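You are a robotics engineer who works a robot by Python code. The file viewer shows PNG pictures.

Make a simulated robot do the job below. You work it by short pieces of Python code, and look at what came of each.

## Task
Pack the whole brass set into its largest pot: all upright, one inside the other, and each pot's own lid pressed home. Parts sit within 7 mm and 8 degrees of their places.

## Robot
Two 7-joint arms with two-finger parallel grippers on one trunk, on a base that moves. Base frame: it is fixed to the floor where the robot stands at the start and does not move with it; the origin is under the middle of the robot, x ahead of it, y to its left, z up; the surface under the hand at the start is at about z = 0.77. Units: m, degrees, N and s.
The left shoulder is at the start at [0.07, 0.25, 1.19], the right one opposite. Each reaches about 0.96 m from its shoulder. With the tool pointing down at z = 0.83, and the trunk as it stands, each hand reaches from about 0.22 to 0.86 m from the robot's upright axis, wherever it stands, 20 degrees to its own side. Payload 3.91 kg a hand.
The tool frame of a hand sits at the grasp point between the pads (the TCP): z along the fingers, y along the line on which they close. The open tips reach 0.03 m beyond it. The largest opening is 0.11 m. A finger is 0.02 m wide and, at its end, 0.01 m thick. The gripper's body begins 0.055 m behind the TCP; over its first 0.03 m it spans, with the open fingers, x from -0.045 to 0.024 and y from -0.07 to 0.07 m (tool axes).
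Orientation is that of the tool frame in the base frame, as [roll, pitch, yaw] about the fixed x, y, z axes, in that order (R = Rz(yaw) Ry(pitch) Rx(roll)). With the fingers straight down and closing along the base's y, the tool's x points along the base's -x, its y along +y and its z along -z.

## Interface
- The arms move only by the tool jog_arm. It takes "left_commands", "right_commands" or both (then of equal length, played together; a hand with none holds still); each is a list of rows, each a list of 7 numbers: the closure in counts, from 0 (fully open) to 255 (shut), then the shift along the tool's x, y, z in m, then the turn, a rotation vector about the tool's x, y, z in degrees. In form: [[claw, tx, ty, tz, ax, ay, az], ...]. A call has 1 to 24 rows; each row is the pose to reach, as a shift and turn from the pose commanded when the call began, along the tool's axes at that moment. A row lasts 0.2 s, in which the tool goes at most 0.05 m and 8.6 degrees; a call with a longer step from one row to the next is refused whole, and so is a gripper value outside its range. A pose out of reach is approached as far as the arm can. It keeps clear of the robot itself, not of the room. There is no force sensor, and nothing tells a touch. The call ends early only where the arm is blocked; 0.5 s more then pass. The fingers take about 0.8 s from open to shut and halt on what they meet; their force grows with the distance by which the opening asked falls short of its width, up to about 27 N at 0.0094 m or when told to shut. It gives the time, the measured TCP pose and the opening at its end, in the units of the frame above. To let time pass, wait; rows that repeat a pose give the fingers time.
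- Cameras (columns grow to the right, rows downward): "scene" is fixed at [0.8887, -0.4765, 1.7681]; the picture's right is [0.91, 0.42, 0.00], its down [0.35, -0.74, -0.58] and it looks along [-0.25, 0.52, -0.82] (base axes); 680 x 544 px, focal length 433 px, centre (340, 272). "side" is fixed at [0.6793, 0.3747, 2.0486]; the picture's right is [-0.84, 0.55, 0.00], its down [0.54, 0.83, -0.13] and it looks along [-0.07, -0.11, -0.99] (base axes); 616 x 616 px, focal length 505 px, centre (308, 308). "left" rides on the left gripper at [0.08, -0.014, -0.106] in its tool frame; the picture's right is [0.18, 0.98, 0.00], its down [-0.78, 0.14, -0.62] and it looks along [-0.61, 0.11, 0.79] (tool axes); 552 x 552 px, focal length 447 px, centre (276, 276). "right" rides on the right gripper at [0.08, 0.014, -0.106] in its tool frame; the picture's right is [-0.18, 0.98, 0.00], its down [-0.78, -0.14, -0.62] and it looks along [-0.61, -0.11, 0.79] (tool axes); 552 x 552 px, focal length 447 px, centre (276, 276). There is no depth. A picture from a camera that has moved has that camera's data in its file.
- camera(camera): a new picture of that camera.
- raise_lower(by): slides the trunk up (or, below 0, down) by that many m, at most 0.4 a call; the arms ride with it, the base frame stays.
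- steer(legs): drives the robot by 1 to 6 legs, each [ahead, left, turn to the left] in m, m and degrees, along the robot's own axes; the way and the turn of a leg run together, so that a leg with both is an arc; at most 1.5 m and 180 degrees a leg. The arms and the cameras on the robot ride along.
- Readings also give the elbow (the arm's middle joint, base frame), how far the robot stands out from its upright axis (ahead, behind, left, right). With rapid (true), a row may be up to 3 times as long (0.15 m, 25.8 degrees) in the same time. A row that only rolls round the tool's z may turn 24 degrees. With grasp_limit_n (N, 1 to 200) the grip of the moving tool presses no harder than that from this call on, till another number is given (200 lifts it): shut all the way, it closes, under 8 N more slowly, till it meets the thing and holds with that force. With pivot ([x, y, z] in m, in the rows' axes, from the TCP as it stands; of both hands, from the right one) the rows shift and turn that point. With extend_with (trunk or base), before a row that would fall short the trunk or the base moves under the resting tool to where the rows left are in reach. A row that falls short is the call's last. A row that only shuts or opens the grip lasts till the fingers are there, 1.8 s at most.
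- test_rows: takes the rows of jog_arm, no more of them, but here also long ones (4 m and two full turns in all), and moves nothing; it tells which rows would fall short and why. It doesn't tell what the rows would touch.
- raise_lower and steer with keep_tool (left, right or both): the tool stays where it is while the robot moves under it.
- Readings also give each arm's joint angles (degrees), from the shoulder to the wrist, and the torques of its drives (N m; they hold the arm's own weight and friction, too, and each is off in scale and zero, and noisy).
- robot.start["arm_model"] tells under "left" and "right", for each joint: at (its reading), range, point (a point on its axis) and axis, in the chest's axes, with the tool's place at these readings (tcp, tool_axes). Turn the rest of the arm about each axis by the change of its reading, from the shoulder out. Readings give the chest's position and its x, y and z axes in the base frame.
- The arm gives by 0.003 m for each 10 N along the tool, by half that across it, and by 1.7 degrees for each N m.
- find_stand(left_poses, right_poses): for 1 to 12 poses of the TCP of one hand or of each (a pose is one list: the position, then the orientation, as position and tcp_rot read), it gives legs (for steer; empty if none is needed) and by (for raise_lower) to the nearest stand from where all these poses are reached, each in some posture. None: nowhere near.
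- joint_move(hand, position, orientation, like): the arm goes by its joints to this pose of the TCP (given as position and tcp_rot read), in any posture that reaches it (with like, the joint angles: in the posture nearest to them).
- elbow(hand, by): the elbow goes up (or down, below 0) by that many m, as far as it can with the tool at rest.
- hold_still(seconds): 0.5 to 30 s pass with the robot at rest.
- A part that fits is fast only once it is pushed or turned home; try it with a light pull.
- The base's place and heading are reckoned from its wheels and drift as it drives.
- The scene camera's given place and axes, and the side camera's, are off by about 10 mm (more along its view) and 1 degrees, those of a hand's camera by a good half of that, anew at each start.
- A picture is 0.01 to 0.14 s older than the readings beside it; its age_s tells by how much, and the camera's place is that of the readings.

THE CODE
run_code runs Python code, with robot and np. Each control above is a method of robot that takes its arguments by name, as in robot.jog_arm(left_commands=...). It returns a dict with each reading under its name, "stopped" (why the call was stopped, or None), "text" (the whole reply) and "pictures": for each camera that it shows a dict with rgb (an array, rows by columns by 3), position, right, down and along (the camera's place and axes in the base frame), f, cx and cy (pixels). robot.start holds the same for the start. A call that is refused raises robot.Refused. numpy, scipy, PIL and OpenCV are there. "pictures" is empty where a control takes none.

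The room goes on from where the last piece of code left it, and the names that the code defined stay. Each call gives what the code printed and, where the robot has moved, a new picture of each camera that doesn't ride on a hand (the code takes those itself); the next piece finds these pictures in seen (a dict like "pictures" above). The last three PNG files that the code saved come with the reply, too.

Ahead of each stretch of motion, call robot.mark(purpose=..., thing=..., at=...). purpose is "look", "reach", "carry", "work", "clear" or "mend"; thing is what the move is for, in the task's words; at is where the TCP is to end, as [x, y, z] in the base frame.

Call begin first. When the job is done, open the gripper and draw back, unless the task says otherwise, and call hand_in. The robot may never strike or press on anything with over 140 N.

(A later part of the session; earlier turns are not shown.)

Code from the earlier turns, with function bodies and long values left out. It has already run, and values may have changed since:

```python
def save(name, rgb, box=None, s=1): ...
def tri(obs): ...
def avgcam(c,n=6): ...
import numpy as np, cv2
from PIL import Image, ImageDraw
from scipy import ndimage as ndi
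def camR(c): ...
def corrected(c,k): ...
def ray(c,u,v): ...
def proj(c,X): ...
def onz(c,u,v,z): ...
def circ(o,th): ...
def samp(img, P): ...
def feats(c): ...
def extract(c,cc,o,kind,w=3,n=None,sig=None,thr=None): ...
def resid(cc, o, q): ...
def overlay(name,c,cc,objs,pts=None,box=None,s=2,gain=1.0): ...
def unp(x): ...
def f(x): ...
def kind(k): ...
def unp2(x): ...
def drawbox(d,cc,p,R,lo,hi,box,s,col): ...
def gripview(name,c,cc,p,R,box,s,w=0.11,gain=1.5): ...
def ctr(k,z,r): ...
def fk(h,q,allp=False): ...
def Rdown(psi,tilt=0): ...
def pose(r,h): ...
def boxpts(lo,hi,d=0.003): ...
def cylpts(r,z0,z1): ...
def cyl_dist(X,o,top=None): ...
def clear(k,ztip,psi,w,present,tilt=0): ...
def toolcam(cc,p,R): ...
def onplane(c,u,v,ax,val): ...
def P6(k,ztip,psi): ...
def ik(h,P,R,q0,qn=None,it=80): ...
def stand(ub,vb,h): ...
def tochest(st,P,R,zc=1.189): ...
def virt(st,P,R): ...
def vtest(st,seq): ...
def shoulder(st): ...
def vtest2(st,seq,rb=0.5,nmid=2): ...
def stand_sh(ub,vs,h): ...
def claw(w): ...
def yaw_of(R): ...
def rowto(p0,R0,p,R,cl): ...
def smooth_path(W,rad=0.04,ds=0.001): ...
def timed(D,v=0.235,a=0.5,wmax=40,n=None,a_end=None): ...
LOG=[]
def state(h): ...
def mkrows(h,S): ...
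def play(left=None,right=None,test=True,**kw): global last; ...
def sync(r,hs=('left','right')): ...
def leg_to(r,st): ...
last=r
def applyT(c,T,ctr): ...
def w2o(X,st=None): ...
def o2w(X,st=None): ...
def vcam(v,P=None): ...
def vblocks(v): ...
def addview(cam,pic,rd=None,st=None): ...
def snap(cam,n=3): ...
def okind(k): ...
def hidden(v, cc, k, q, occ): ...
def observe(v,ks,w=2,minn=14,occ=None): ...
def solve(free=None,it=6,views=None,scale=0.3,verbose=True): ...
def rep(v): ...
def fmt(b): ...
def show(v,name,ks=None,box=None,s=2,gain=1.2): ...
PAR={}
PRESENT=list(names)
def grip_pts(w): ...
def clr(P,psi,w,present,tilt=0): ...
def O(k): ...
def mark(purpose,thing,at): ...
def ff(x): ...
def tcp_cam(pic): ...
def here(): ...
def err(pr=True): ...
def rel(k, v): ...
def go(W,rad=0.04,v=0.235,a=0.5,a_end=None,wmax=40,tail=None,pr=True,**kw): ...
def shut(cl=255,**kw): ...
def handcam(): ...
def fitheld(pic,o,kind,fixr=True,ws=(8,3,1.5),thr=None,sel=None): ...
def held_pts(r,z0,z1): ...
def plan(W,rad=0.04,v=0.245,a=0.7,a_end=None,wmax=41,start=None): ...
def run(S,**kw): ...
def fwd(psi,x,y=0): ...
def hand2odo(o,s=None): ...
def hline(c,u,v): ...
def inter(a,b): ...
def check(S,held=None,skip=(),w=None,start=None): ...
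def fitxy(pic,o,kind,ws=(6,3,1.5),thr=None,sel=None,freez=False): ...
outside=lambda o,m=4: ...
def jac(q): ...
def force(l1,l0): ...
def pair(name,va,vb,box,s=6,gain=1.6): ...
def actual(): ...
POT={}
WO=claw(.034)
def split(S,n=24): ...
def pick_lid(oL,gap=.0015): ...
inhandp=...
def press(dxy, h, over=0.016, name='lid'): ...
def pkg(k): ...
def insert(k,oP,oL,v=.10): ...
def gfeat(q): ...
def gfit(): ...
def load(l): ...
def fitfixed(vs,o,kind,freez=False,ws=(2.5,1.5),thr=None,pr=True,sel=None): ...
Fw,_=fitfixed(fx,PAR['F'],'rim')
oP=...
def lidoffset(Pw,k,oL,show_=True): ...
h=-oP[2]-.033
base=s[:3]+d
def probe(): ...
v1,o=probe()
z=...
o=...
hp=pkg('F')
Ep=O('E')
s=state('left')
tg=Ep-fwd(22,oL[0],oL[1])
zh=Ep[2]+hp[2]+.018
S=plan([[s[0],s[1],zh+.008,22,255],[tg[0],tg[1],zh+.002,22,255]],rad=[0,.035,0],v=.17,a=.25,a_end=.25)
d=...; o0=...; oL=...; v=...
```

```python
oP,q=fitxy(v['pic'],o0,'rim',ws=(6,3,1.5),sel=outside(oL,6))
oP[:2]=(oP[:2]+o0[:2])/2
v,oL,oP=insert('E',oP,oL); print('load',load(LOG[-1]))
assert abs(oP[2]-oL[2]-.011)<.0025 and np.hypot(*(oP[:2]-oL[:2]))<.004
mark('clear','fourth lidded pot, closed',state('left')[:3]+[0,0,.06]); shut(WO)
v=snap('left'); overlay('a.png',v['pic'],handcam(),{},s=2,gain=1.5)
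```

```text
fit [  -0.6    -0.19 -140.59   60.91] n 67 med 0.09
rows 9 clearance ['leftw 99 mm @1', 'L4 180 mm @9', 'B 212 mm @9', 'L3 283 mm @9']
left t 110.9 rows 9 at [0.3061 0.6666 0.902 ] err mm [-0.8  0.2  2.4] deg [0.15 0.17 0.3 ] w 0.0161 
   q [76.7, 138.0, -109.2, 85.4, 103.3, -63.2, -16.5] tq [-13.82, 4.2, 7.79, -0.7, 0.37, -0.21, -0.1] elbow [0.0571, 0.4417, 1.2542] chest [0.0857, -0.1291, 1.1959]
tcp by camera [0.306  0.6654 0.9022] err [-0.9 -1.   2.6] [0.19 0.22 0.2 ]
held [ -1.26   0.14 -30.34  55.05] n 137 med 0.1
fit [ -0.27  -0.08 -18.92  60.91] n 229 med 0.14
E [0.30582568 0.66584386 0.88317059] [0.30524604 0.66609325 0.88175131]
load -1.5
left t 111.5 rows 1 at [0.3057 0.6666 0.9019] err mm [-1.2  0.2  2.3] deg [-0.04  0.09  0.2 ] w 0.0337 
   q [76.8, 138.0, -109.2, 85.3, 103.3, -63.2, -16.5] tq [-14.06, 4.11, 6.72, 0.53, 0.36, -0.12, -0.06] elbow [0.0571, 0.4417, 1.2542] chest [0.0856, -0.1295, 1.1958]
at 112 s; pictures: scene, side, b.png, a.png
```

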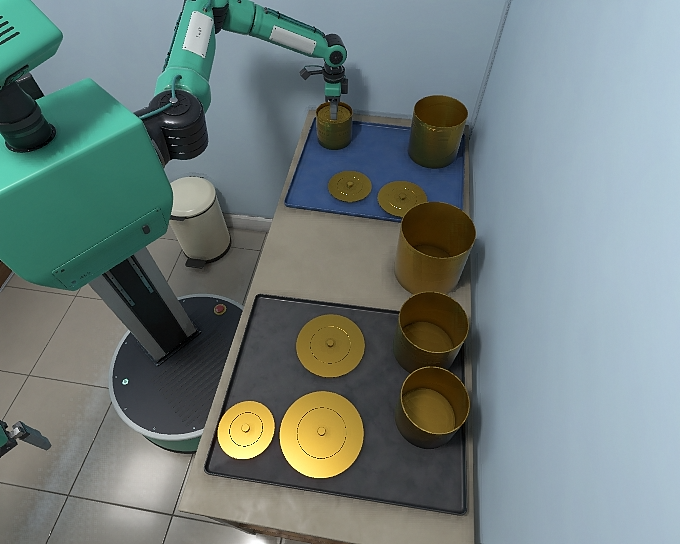

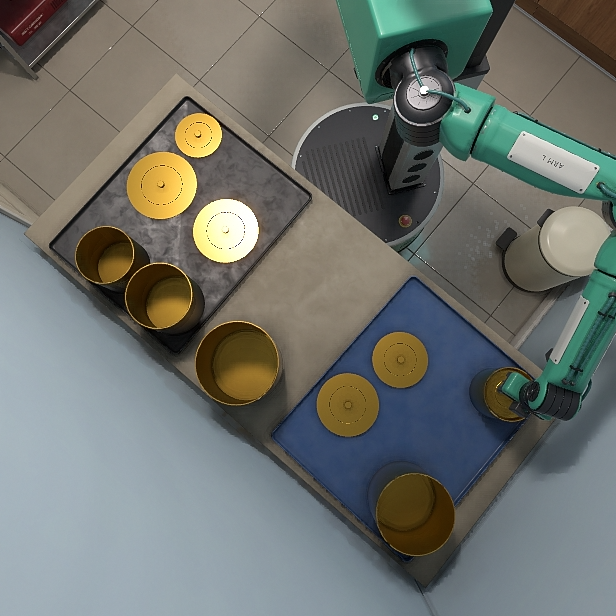

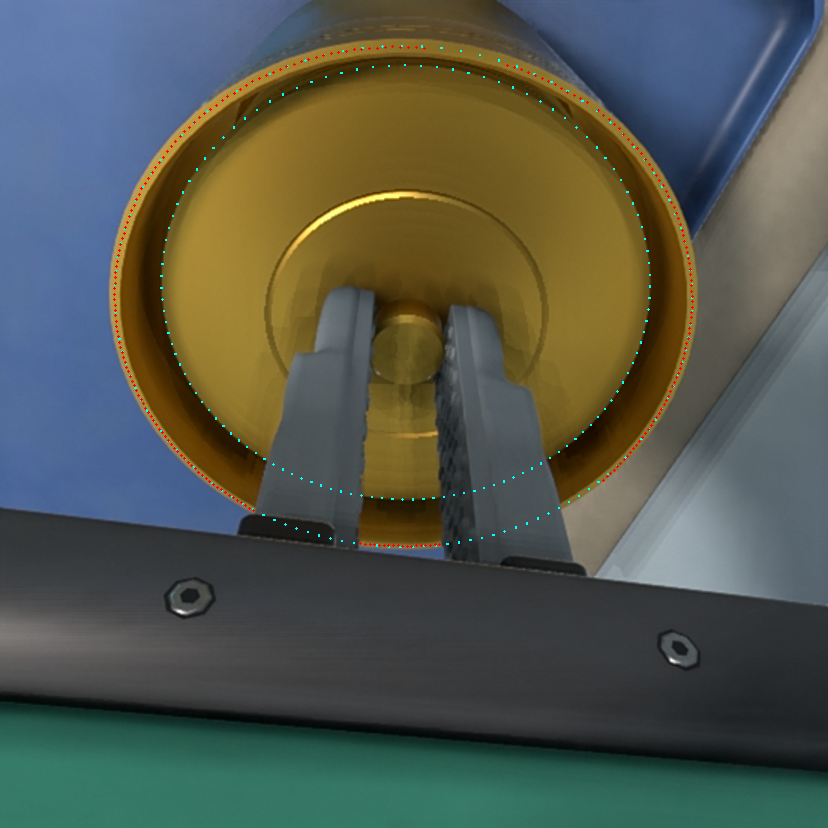

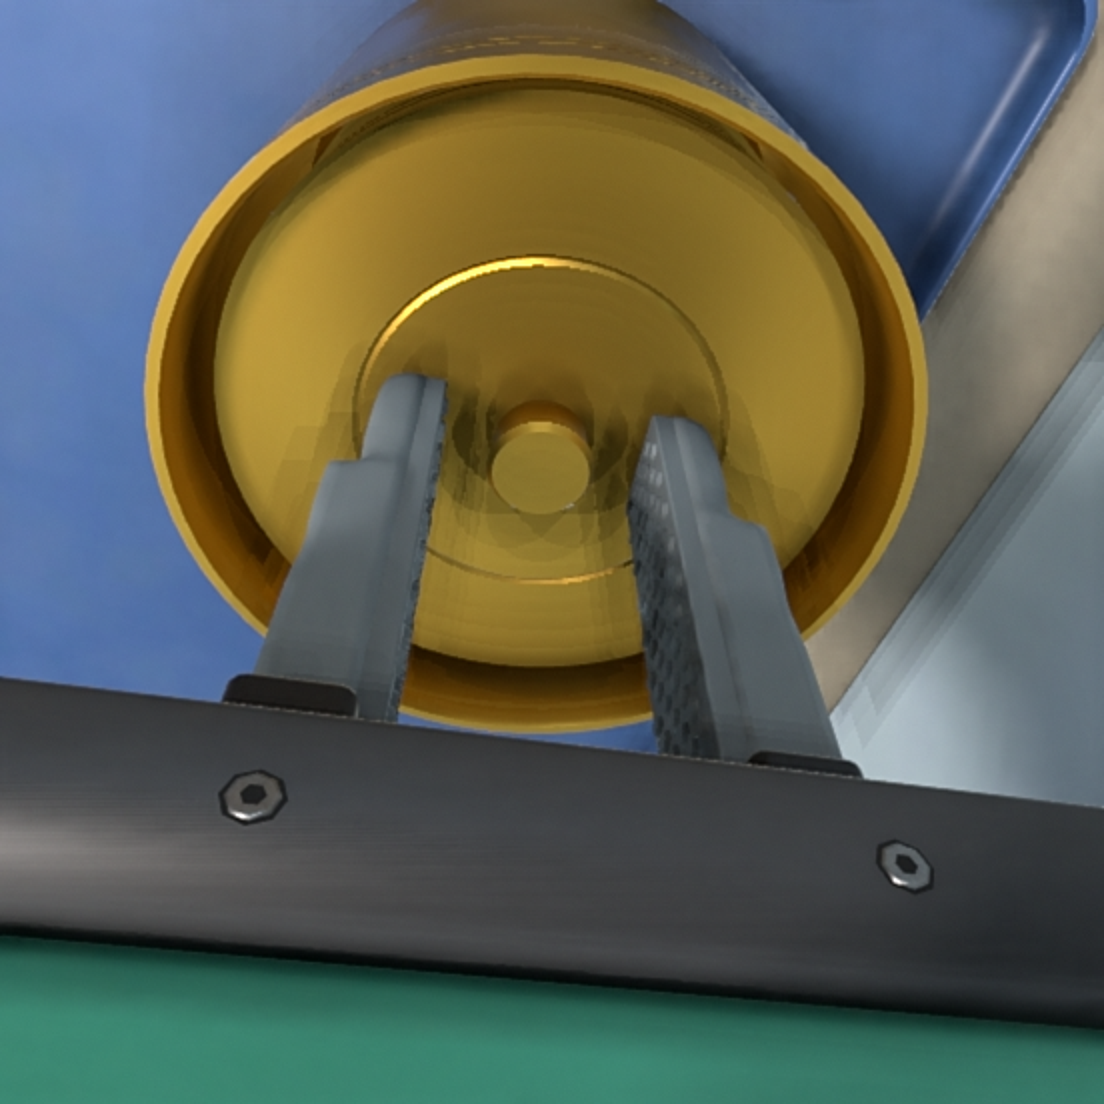

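```python
fx=[snap('side'),snap('scene')]
for k in 'ABCD':
    o,_=fitfixed(fx,PAR[k],'rim'); print(k,O(k).round(4),round(PAR[k][3]*1000,2))
Bp=O('B'); PSI=17.
RB=.0835
pin=Bp+fwd(PSI,0,-RB); s=state('left')
S=plan([[s[0],s[1],.95,22,WO],[pin[0]-.14,pin[1],.99,19,WO],[pin[0],pin[1],.985,PSI,WO]],rad=[0,.03,.08,0],v=.24,a=.6,a_end=.35)
ok=check(S,skip='E')
Ap=O('A'); pa=Ap+fwd(PSI,0,-RB)
chain=list(S[1::3])+[S[-1]]+[np.array([*p_[:2],z,PSI,WO]) for p_,z in [(pin,.91),(pin,1.0),(pin,1.115),((pin+pa)/2,1.115),(pa,1.115),(pa,.98)]]
print(robot.test_rows(left_commands=mkrows('left',chain))['text'])
if ok>.012:
    mark('reach','second largest pot',[pin[0],pin[1],Bp[2]-.025]); run(S)
    v=snap('left'); o0=inhandp(Bp,RB); print(o0)
    overlay('a.png',v['pic'],handcam(),{'':o0+[0,0,0,.0015],' ':o0-[0,0,0,.0015]},s=2,gain=1.3)
```

```text
fixed fit odo [0.7906 0.2681 0.9511] n [200, 148] med 0.1
A [0.7906 0.2682 0.9511] 91.06
fixed fit odo [0.641  0.7474 0.936 ] n [194, 80] med 0.1
B [0.641  0.7474 0.936 ] 83.53
fixed fit odo [0.8636 0.0373 0.919 ] n [200, 198] med 0.1
C [0.8635 0.0373 0.919 ] 75.94
fixed fit odo [ 0.9241 -0.1214  0.901 ] n [200, 200] med 0.09
D [ 0.924  -0.1213  0.901 ] 68.39
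rows 11 clearance ['B 19 mm @11', 'back 74 mm @11', 'leftw 99 mm @1', 'L4 175 mm @1']
every row is in reach
left t 114.1 rows 11 at [0.6657 0.6677 0.9857] err mm [0.3 0.1 0.7] deg [ 0.13 -0.07  0.5 ] w 0.0341 
   q [64.5, 94.4, -73.1, 46.3, 97.3, -85.0, -12.1] tq [4.32, 13.18, 6.17, 0.13, 0.13, 0.05, -0.02] elbow [0.3524, 0.4667, 1.2064] chest [0.0884, -0.1285, 1.1957]
tcp by camera [0.6663 0.667  0.9846] err [ 0.9 -0.6 -0.4] [0.15 0.13 0.43]
[-0.00049718  0.08386845 -0.04917259  0.0835    ]
at 114 s; pictures: scene, side, a.png
```

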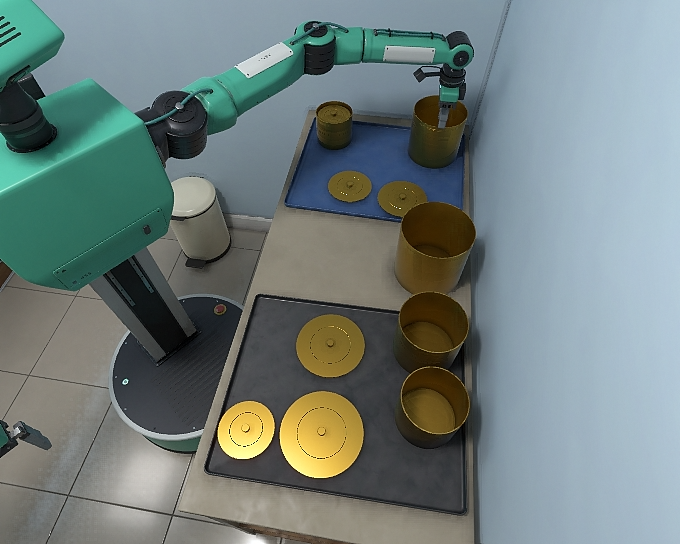

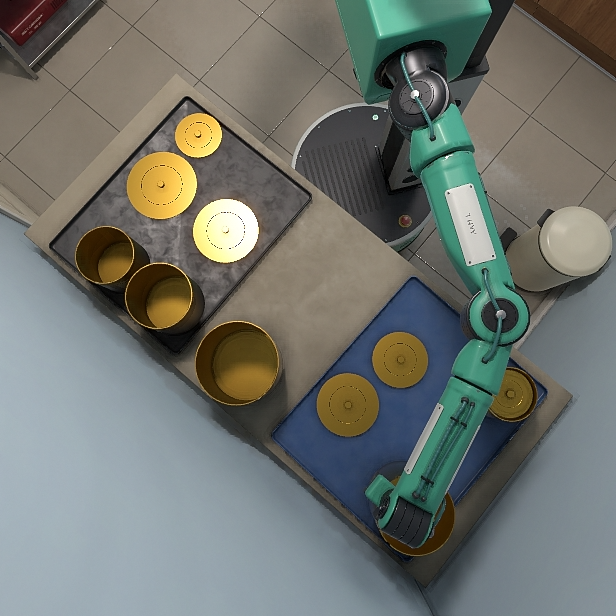

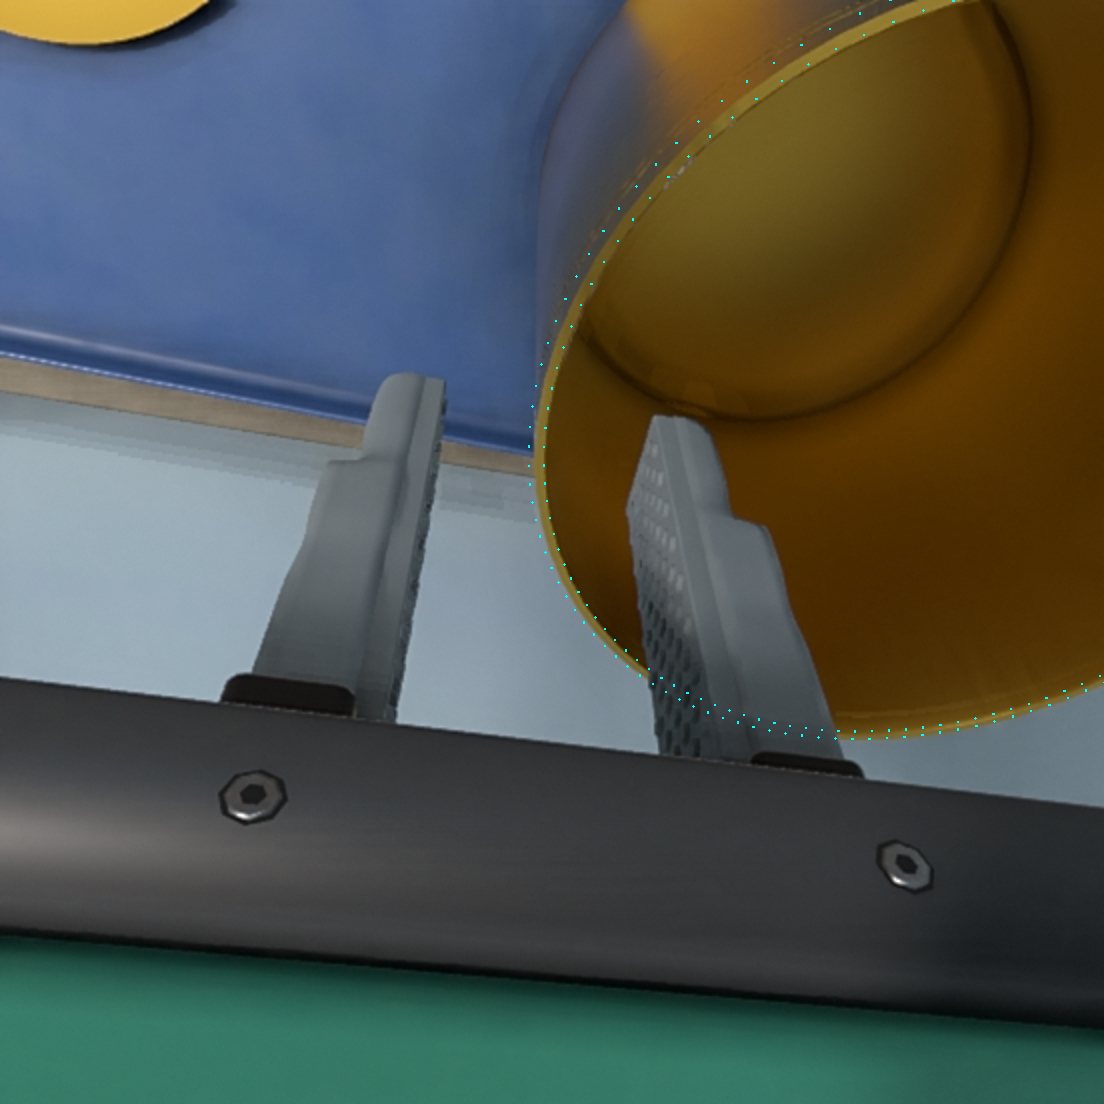

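```python
s=state('left'); tg=np.r_[s[:2]+[.0003,0],Bp[2]-.0225]
S=plan([[*tg,PSI,WO]],v=.14,a=.45,a_end=.25); S=np.vstack([S,np.r_[S[-1][:4],255]]); run(S)
vg=snap('left')
assert last['left_width']<.006
PRESENT.remove('B')
mark('carry','second largest pot',[pa[0],pa[1],Ap[2]+.032])
S=plan([[tg[0],tg[1],tg[2]+.05,PSI,255]],v=.1,a=.25,a_end=.4); run(S); print('load',load(LOG[-1]))
v=snap('left'); pair('a.png',vg,v,(150,0,552,420),2,1.3)
```

```text
left t 116.0 rows 6 at [0.6645 0.669  0.9138] err mm [-1.2  1.4  0.3] deg [-0.03  0.1  -0.2 ] w 0.0021 
   q [58.3, 91.9, -81.1, 43.8, 107.6, -75.1, -14.8] tq [4.87, 14.93, 5.86, -1.7, 0.23, -0.15, -0.04] elbow [0.3663, 0.4625, 1.1935] chest [0.0883, -0.1283, 1.1957]
tcp by camera [0.6656 0.6676 0.9141] err [-0.1  0.   0.6] [-0.01  0.04 -0.22]
left t 117.5 rows 4 at [0.6646 0.6679 0.9626] err mm [-1.1  0.3 -0.9] deg [-0.23 -0.28 -0.3 ] w 0.0021 
   q [61.4, 94.3, -75.1, 46.2, 101.4, -81.4, -13.2] tq [4.97, 16.03, 7.17, -1.21, -0.26, 0.14, -0.05] elbow [0.3544, 0.4678, 1.2067] chest [0.0882, -0.1265, 1.1955]
tcp by camera [0.6662 0.6669 0.9627] err [ 0.4 -0.6 -0.8] [-0.28 -0.2  -0.27]
load 5.1
at 117 s; pictures: scene, side, a.png
```

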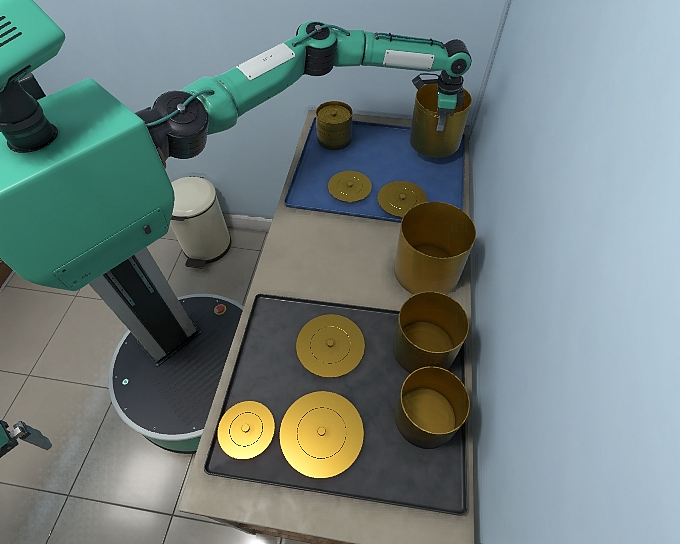

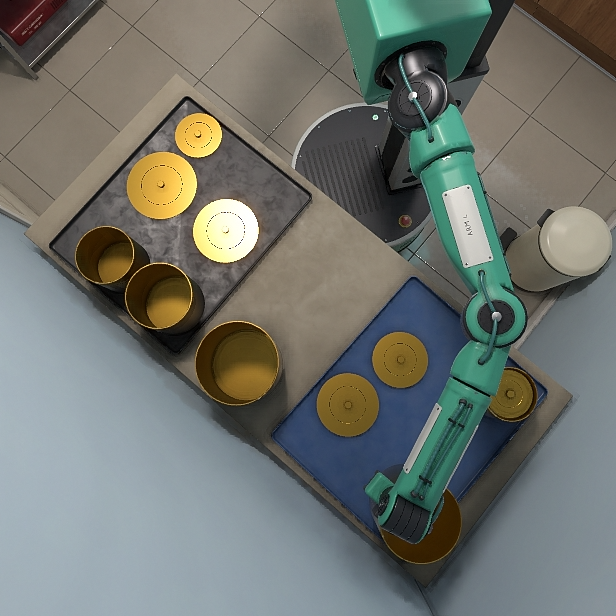

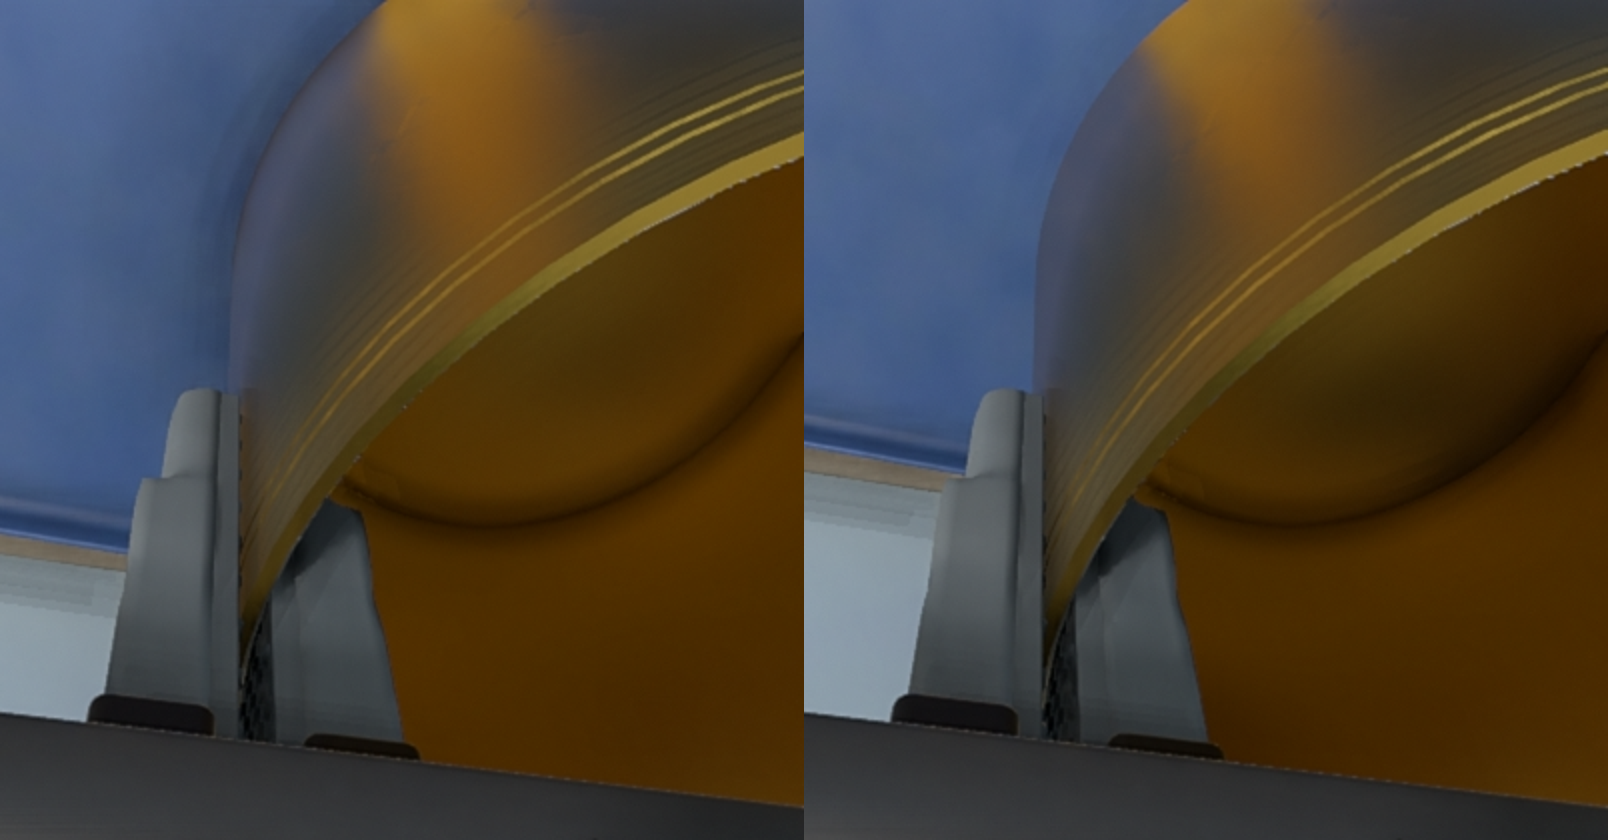

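```python
def held_pts(r,z0,z1,ox=0,oy=0):
    return np.array([[ox+r*np.cos(a),oy+r*np.sin(a),z] for a in np.linspace(0,2*np.pi,60,endpoint=False) for z in np.linspace(z0,z1,8)])
hB=(.085,-.0225,.138,0,RB); s=state('left'); zh=Ap[2]+.138+.02
mid=s[:3]+(pa-s[:3])*.42
S=plan([[mid[0],mid[1],zh+.008,PSI,255],[pa[0],pa[1],zh,PSI,255]],rad=[0,.09,0],v=.21,a=.35,a_end=.25)
if check(S,held=hB,w=.003)>.014:
    run(S); print('load',load(LOG[-1]))
    v=snap('left'); fx=[snap('side'),snap('scene')]
    Bw0=np.r_[o2w(actual()+fwd(PSI,0,RB)+[0,0,.0225]),RB]
    Bw,Q=fitfixed(fx,Bw0,'rim',freez=True,ws=(3,1.5)); print('A-B',((O('A')-w2o(Bw))*1000).round(1),'by readings',((O('A')-w2o(Bw0))*1000).round(1))
    bot=Bw+[0,0,-.160,.0015]
    overlay('a.png',v['pic'],vcam(v),{'A':PAR['A'],'b':bot},s=2,gain=1.3)
    overlay('b.png',fx[1]['pic'],vcam(fx[1]),{'A':PAR['A'],'B':Bw,'b':bot},Q[1:],box=(385,120,520,300),s=6,gain=1.4)
    overlay('c.png',fx[0]['pic'],vcam(fx[0]),{'A':PAR['A'],'B':Bw,'b':bot},Q[:1],box=(150,290,310,440),s=6,gain=1.4)
```

```text
rows 17 clearance ['A 20 mm @17', 'back 54 mm @17', 'L3 92 mm @3', 'C 95 mm @17']
left t 122.0 rows 17 at [0.8151 0.1883 1.1091] err mm [ 0.1 -0.1  0. ] deg [-0.07 -0.12 -0.1 ] w 0.0021 
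   q [79.5, 66.4, -59.8, 84.7, 83.4, -109.7, 51.5] tq [21.64, 2.99, 9.9, 2.82, -0.08, -0.44, -0.04] elbow [0.5125, 0.3695, 1.1778] chest [0.0891, -0.1277, 1.1989]
tcp by camera [0.816  0.1876 1.1091] err [ 1.  -0.8  0. ] [-0.09 -0.19 -0.14]
load 5.1
fixed fit odo [0.7907 0.2662 1.1307] n [71, 64] med 0.1
A-B [  -0.     2.  -179.7] by readings [  -0.5    0.4 -180.5]
at 122 s; pictures: scene, side, a.png, b.png, c.png
```

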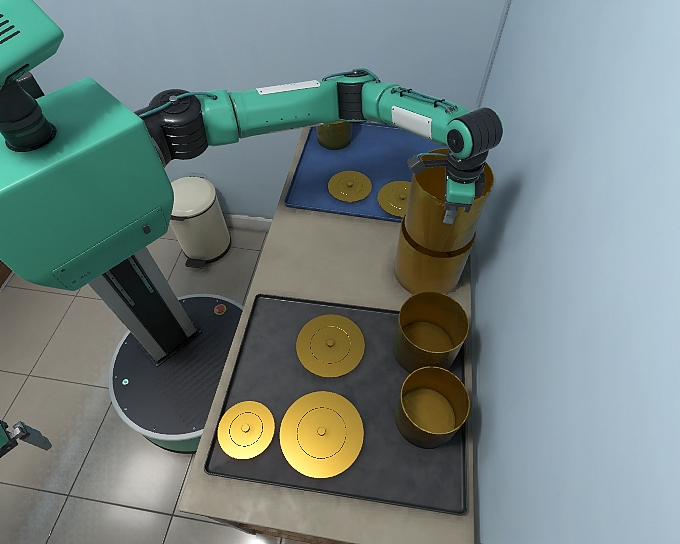

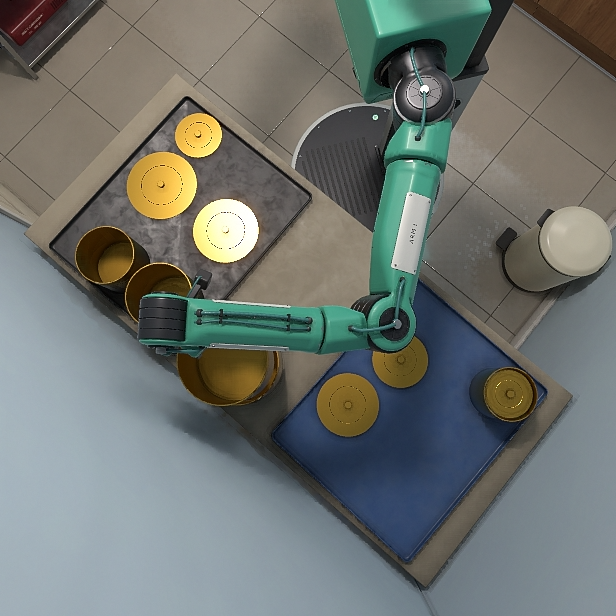

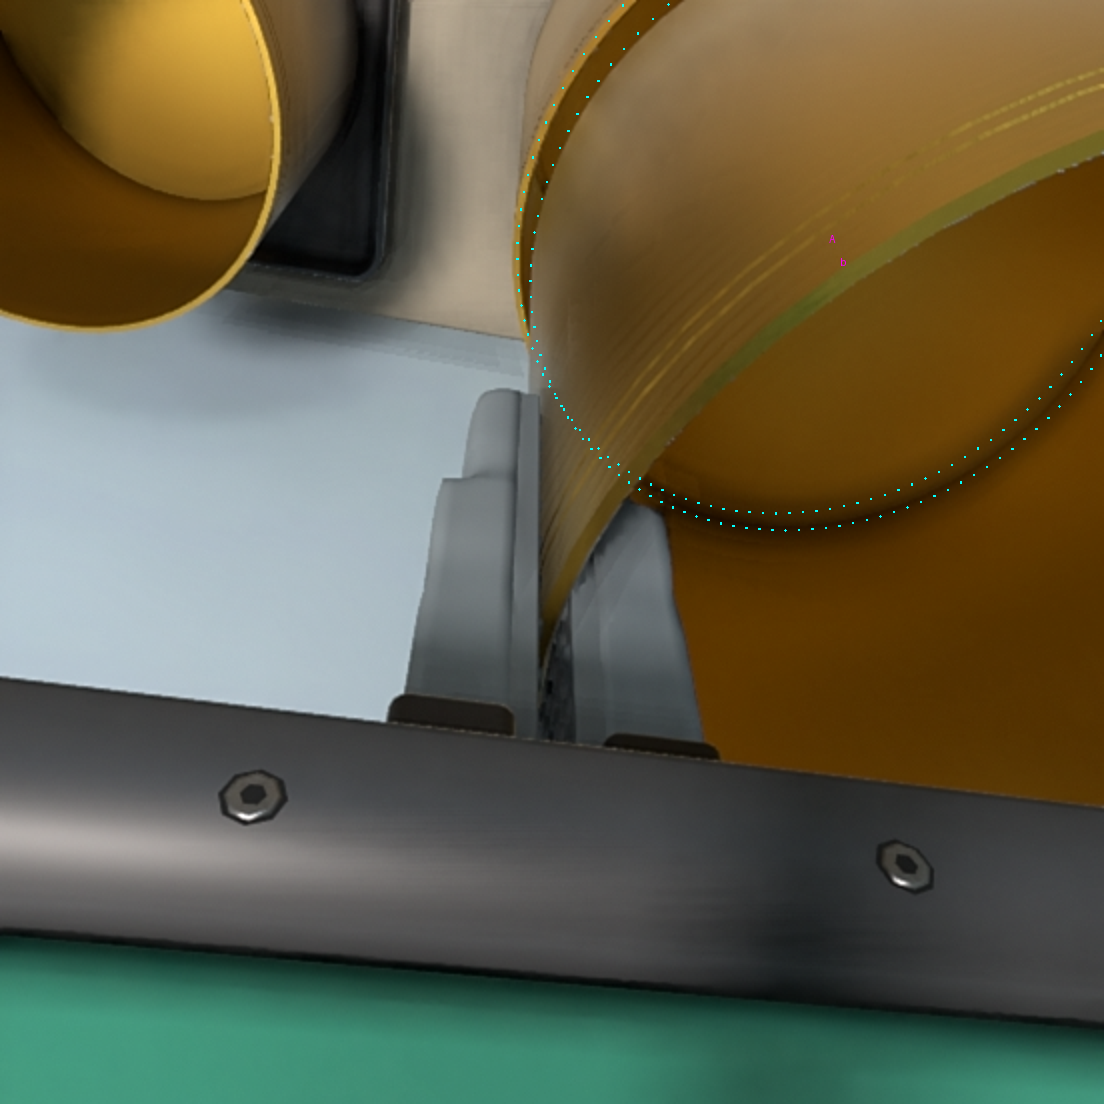

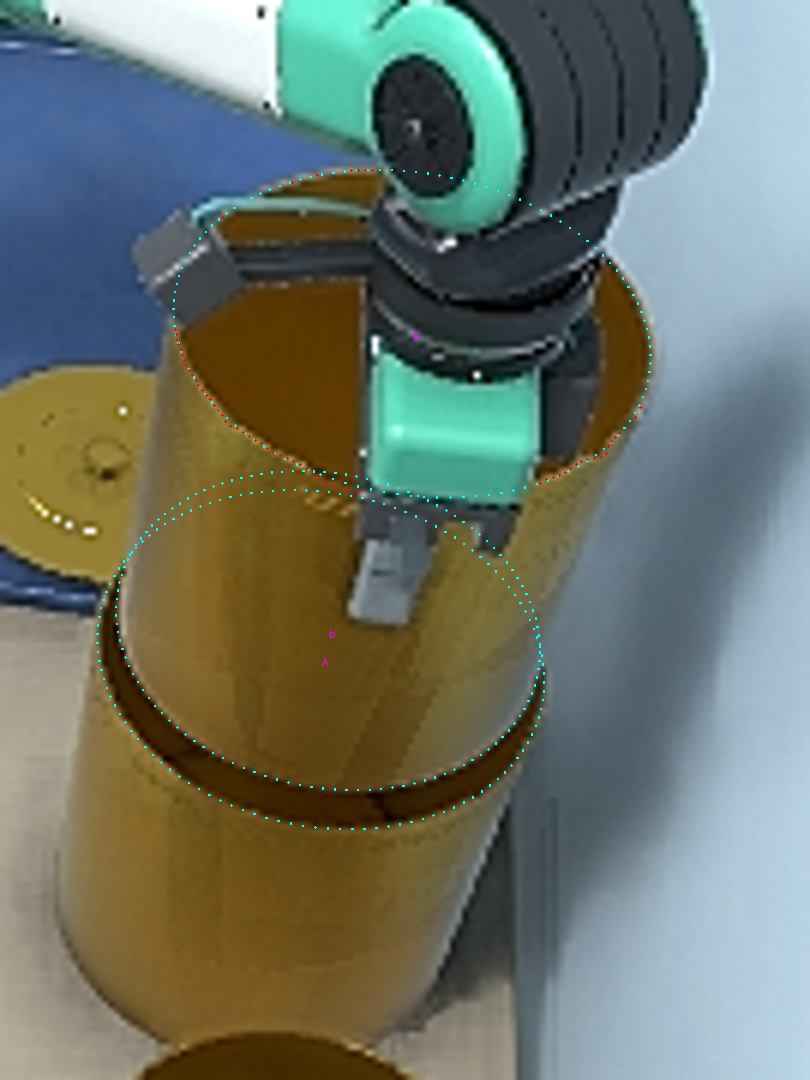

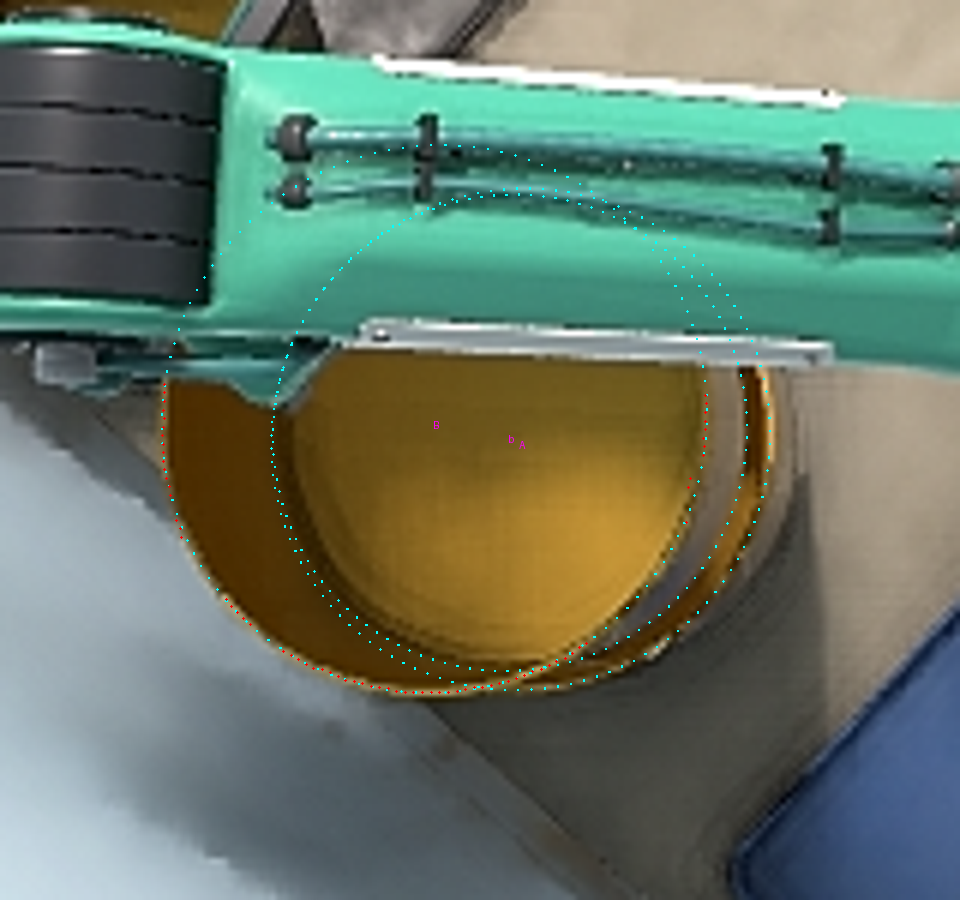

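```python
s=state('left'); tg=np.r_[s[:2]+[0,.001],Ap[2]+.0315]
S=plan([[tg[0],tg[1],s[2]-.012,PSI,255],[*tg,PSI,255]],rad=.008,v=.11,a=.3,a_end=.12); run(S); print('load',load(LOG[-1]))
v=snap('left'); v_in=v
oA,q=fitxy(v['pic'],inhandp(Ap,PAR['A'][3]),'rim',ws=(6,3,1.5)); print(inhandp(Ap,0))
overlay('a.png',v['pic'],handcam(),{'':oA},[q],s=2,gain=1.3)
fx=[snap('side'),snap('scene')]; Aw,_=fitfixed(fx,PAR['A'],'rim',ws=(1.5,1.5))
Bw0=np.r_[o2w(actual()+fwd(PSI,0,RB)+[0,0,.0225]),RB]; Bw,Q=fitfixed(fx,Bw0,'rim',freez=True,ws=(2,1.5))
save('b.png',np.clip(fx[1]['pic']['rgb']*1.4,0,255),(385,160,500,300),7)
```

```text
left t 124.0 rows 9 at [0.8141 0.1886 0.9821] err mm [-0.9 -0.8 -0.5] deg [-0.07 -0.12 -0.1 ] w 0.0021 
   q [66.4, 68.3, -61.8, 86.8, 80.9, -95.2, 51.5] tq [20.72, 8.34, 10.44, 3.13, -0.05, -0.51, -0.06] elbow [0.4975, 0.3806, 1.1407] chest [0.0892, -0.1279, 1.1989]
tcp by camera [0.8152 0.1879 0.982 ] err [ 0.2 -1.5 -0.6] [-0.04 -0.18 -0.15]
load 5.1
fit [  1.52  83.68 -30.99  91.06] n 38 med 0.14
[ 0.00040427  0.08352256 -0.03098692  0.        ]
fixed fit odo [0.7904 0.2677 0.9511] n [77, 96] med 0.37
fixed fit odo [0.7897 0.2658 1.0058] n [102, 85] med 0.22
at 124 s; pictures: scene, side, a.png, b.png
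```

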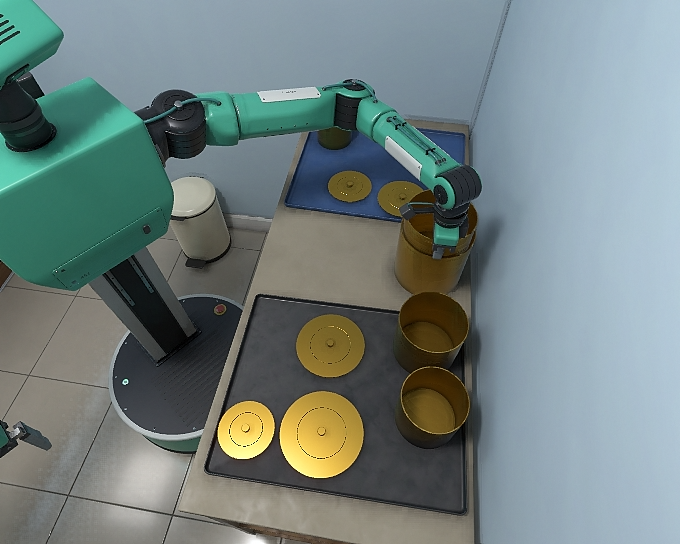

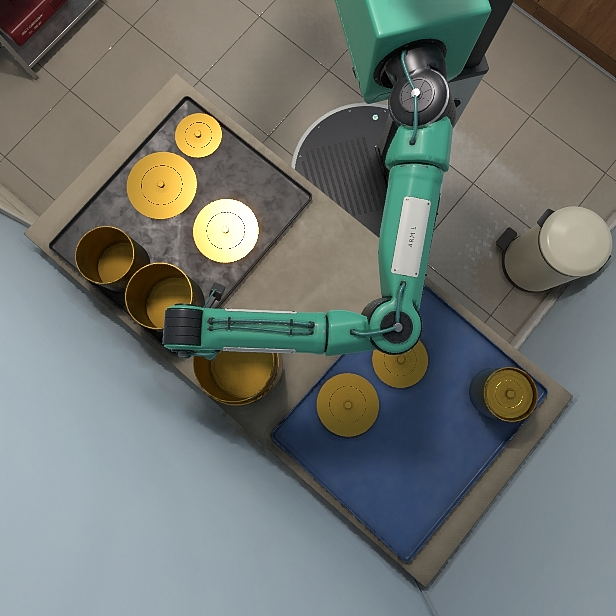

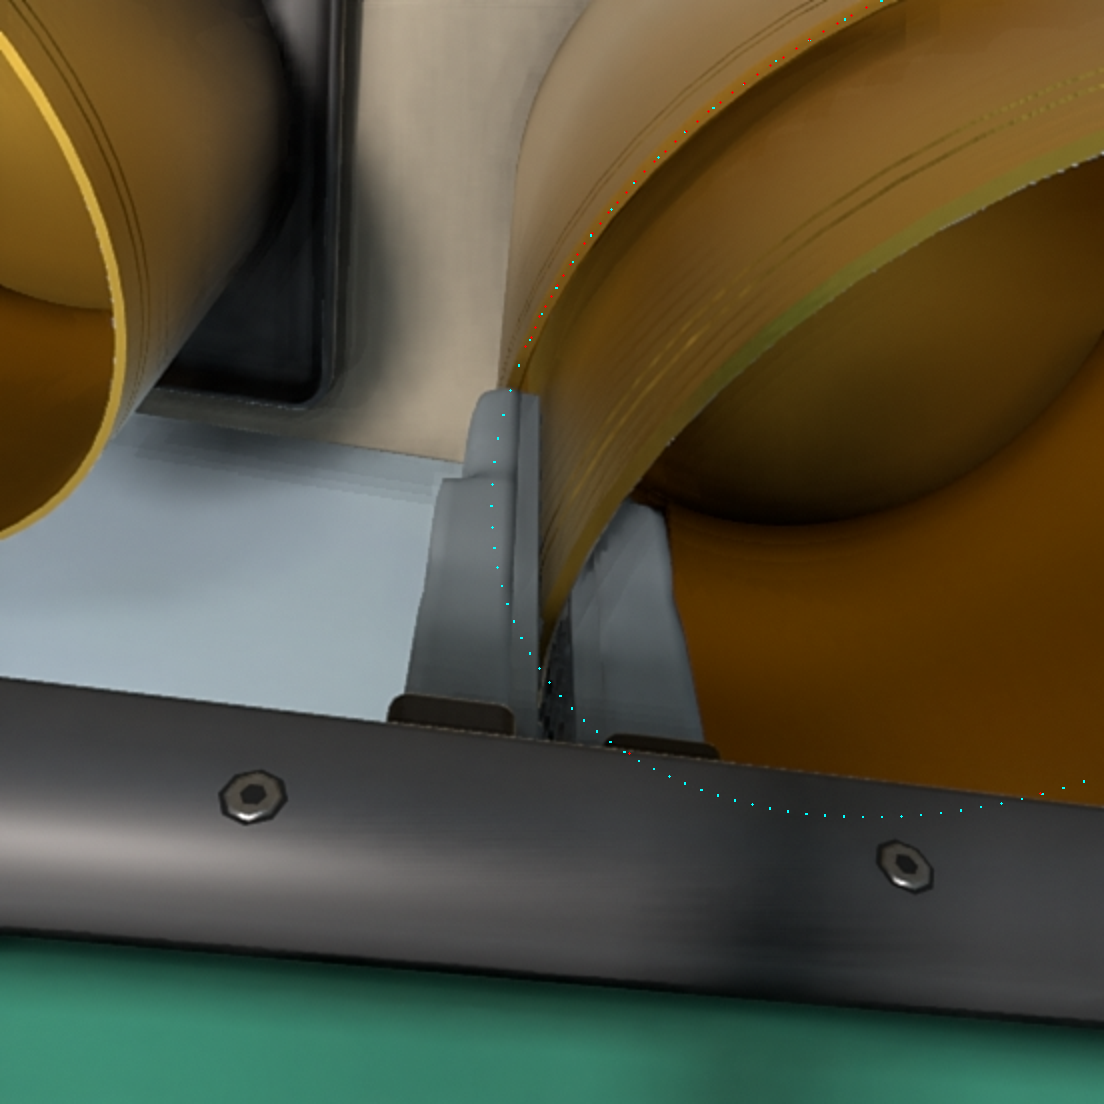

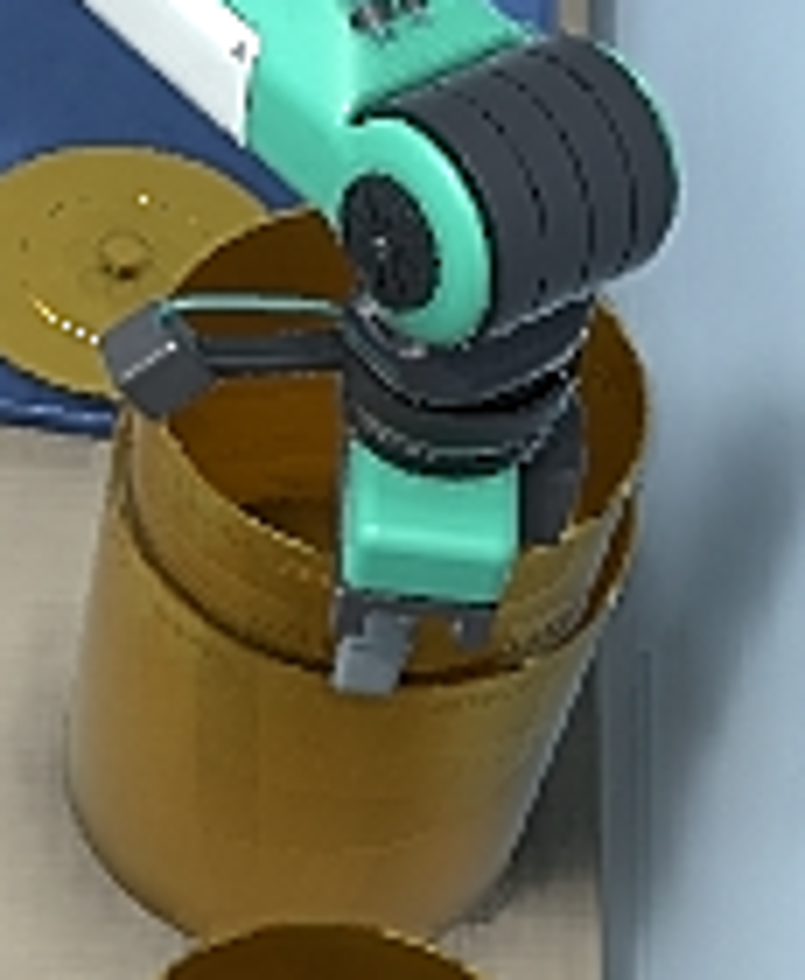

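```python
def changed(va,vb,box=(300,0,552,340)):
    a=va['pic']['rgb'][box[1]:box[3],box[0]:box[2]].mean(2); b=vb['pic']['rgb'][box[1]:box[3],box[0]:box[2]].mean(2)
    a=a/a.mean(); b=b/b.mean(); return float(np.abs(ndi.gaussian_filter(a,1)-ndi.gaussian_filter(b,1)).mean())
def ease(n):
    s=state('left'); r=play(s[None],test=False,grasp_limit_n=n); err(False); vv=snap('left'); return vv
for n in (9,8):
    v=ease(n); c=changed(v_in,v); print('limit',n,'change',round(c,4),'load',load(LOG[-1]))
    if c>.03: break
pair('a.png',v_in,v,(150,0,552,420),2,1.3)
```

```text
left t 124.6 rows 1 at [0.8145 0.1881 0.9819] err mm [-0.5 -1.3 -0.7] deg [ 0.35  0.21 -0.  ] w 0.0026 
   q [66.6, 68.0, -61.9, 86.5, 80.8, -95.7, 51.5] tq [19.91, 8.57, 10.74, 3.41, -0.06, -0.29, -0.03] elbow [0.4954, 0.3845, 1.1435] chest [0.0892, -0.1279, 1.1989]
limit 9 change 0.0123 load 4.4
left t 124.9 rows 1 at [0.8144 0.1883 0.982 ] err mm [-0.6 -1.1 -0.6] deg [ 0.35  0.21 -0.  ] w 0.0025 
   q [66.6, 68.0, -61.9, 86.5, 80.8, -95.7, 51.5] tq [20.14, 7.78, 10.35, 2.69, -0.06, -0.36, -0.07] elbow [0.4954, 0.3845, 1.1435] chest [0.0891, -0.1278, 1.1989]
limit 8 change 0.011 load 4.0
at 125 s; pictures: scene, side, a.png
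```

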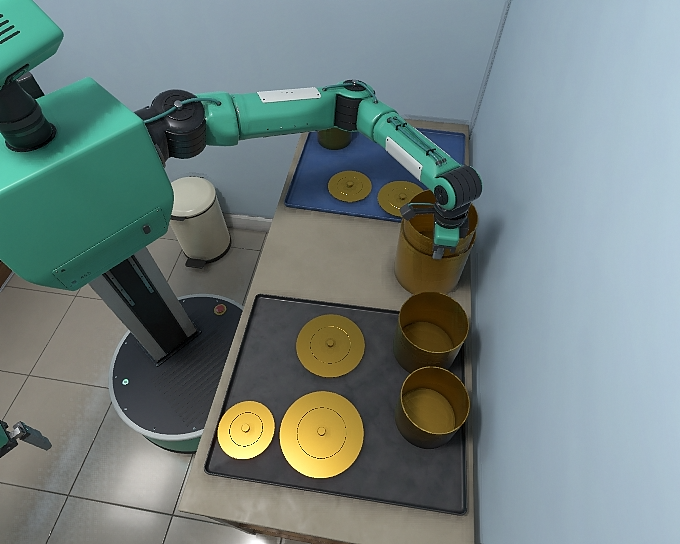

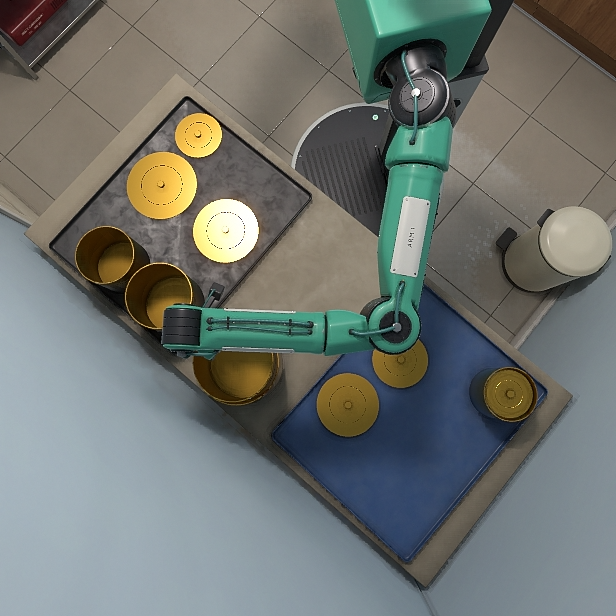

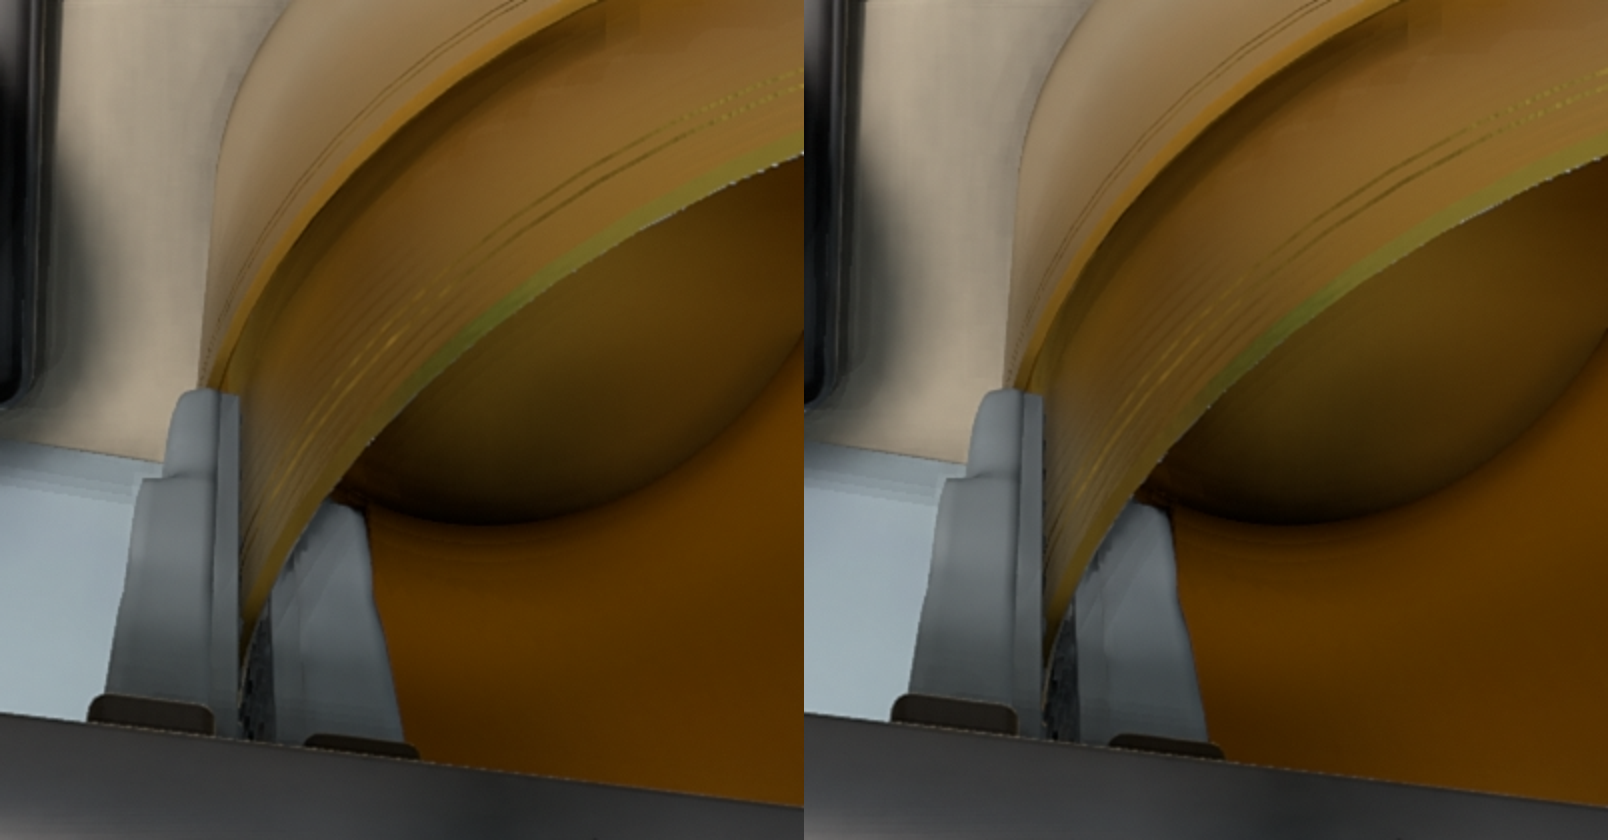

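```python
for n in (7.2,6.5,5.9,5.3):
    v=ease(n); c=changed(v_in,v); print('limit',n,'change',round(c,4),'load',load(LOG[-1]))
    if c>.04: break
pair('a.png',v_in,v,(150,0,552,420),2,1.3)
```

```text
left t 125.2 rows 1 at [0.8144 0.1883 0.9819] err mm [-0.6 -1.1 -0.7] deg [ 0.35  0.21 -0.  ] w 0.0025 
   q [66.6, 68.0, -61.9, 86.5, 80.8, -95.7, 51.5] tq [20.47, 7.97, 10.47, 3.01, -0.08, -0.35, -0.03] elbow [0.4954, 0.3845, 1.1435] chest [0.0891, -0.1279, 1.1989]
limit 7.2 change 0.0113 load 4.6
left t 125.5 rows 1 at [0.8144 0.1883 0.9819] err mm [-0.6 -1.1 -0.7] deg [ 0.35  0.21 -0.  ] w 0.0025 
   q [66.6, 68.0, -61.9, 86.5, 80.8, -95.7, 51.5] tq [20.49, 7.79, 10.56, 2.99, -0.08, -0.33, -0.09] elbow [0.4954, 0.3845, 1.1435] chest [0.0891, -0.1279, 1.1989]
limit 6.5 change 0.0126 load 4.7
left t 126.7 rows 1 at [0.8142 0.1898 0.9824] err mm [-0.8  0.4 -0.2] deg [ 0.03 -0.1  -0.1 ] w 0.0043 
   q [66.5, 68.2, -61.8, 86.6, 80.9, -95.5, 51.5] tq [20.99, 7.36, 10.38, 2.84, -0.09, -0.3, -0.07] elbow [0.4974, 0.381, 1.1414] chest [0.0891, -0.1278, 1.1989]
limit 5.9 change 0.0572 load 5.0
at 127 s; pictures: scene, side, a.png
```

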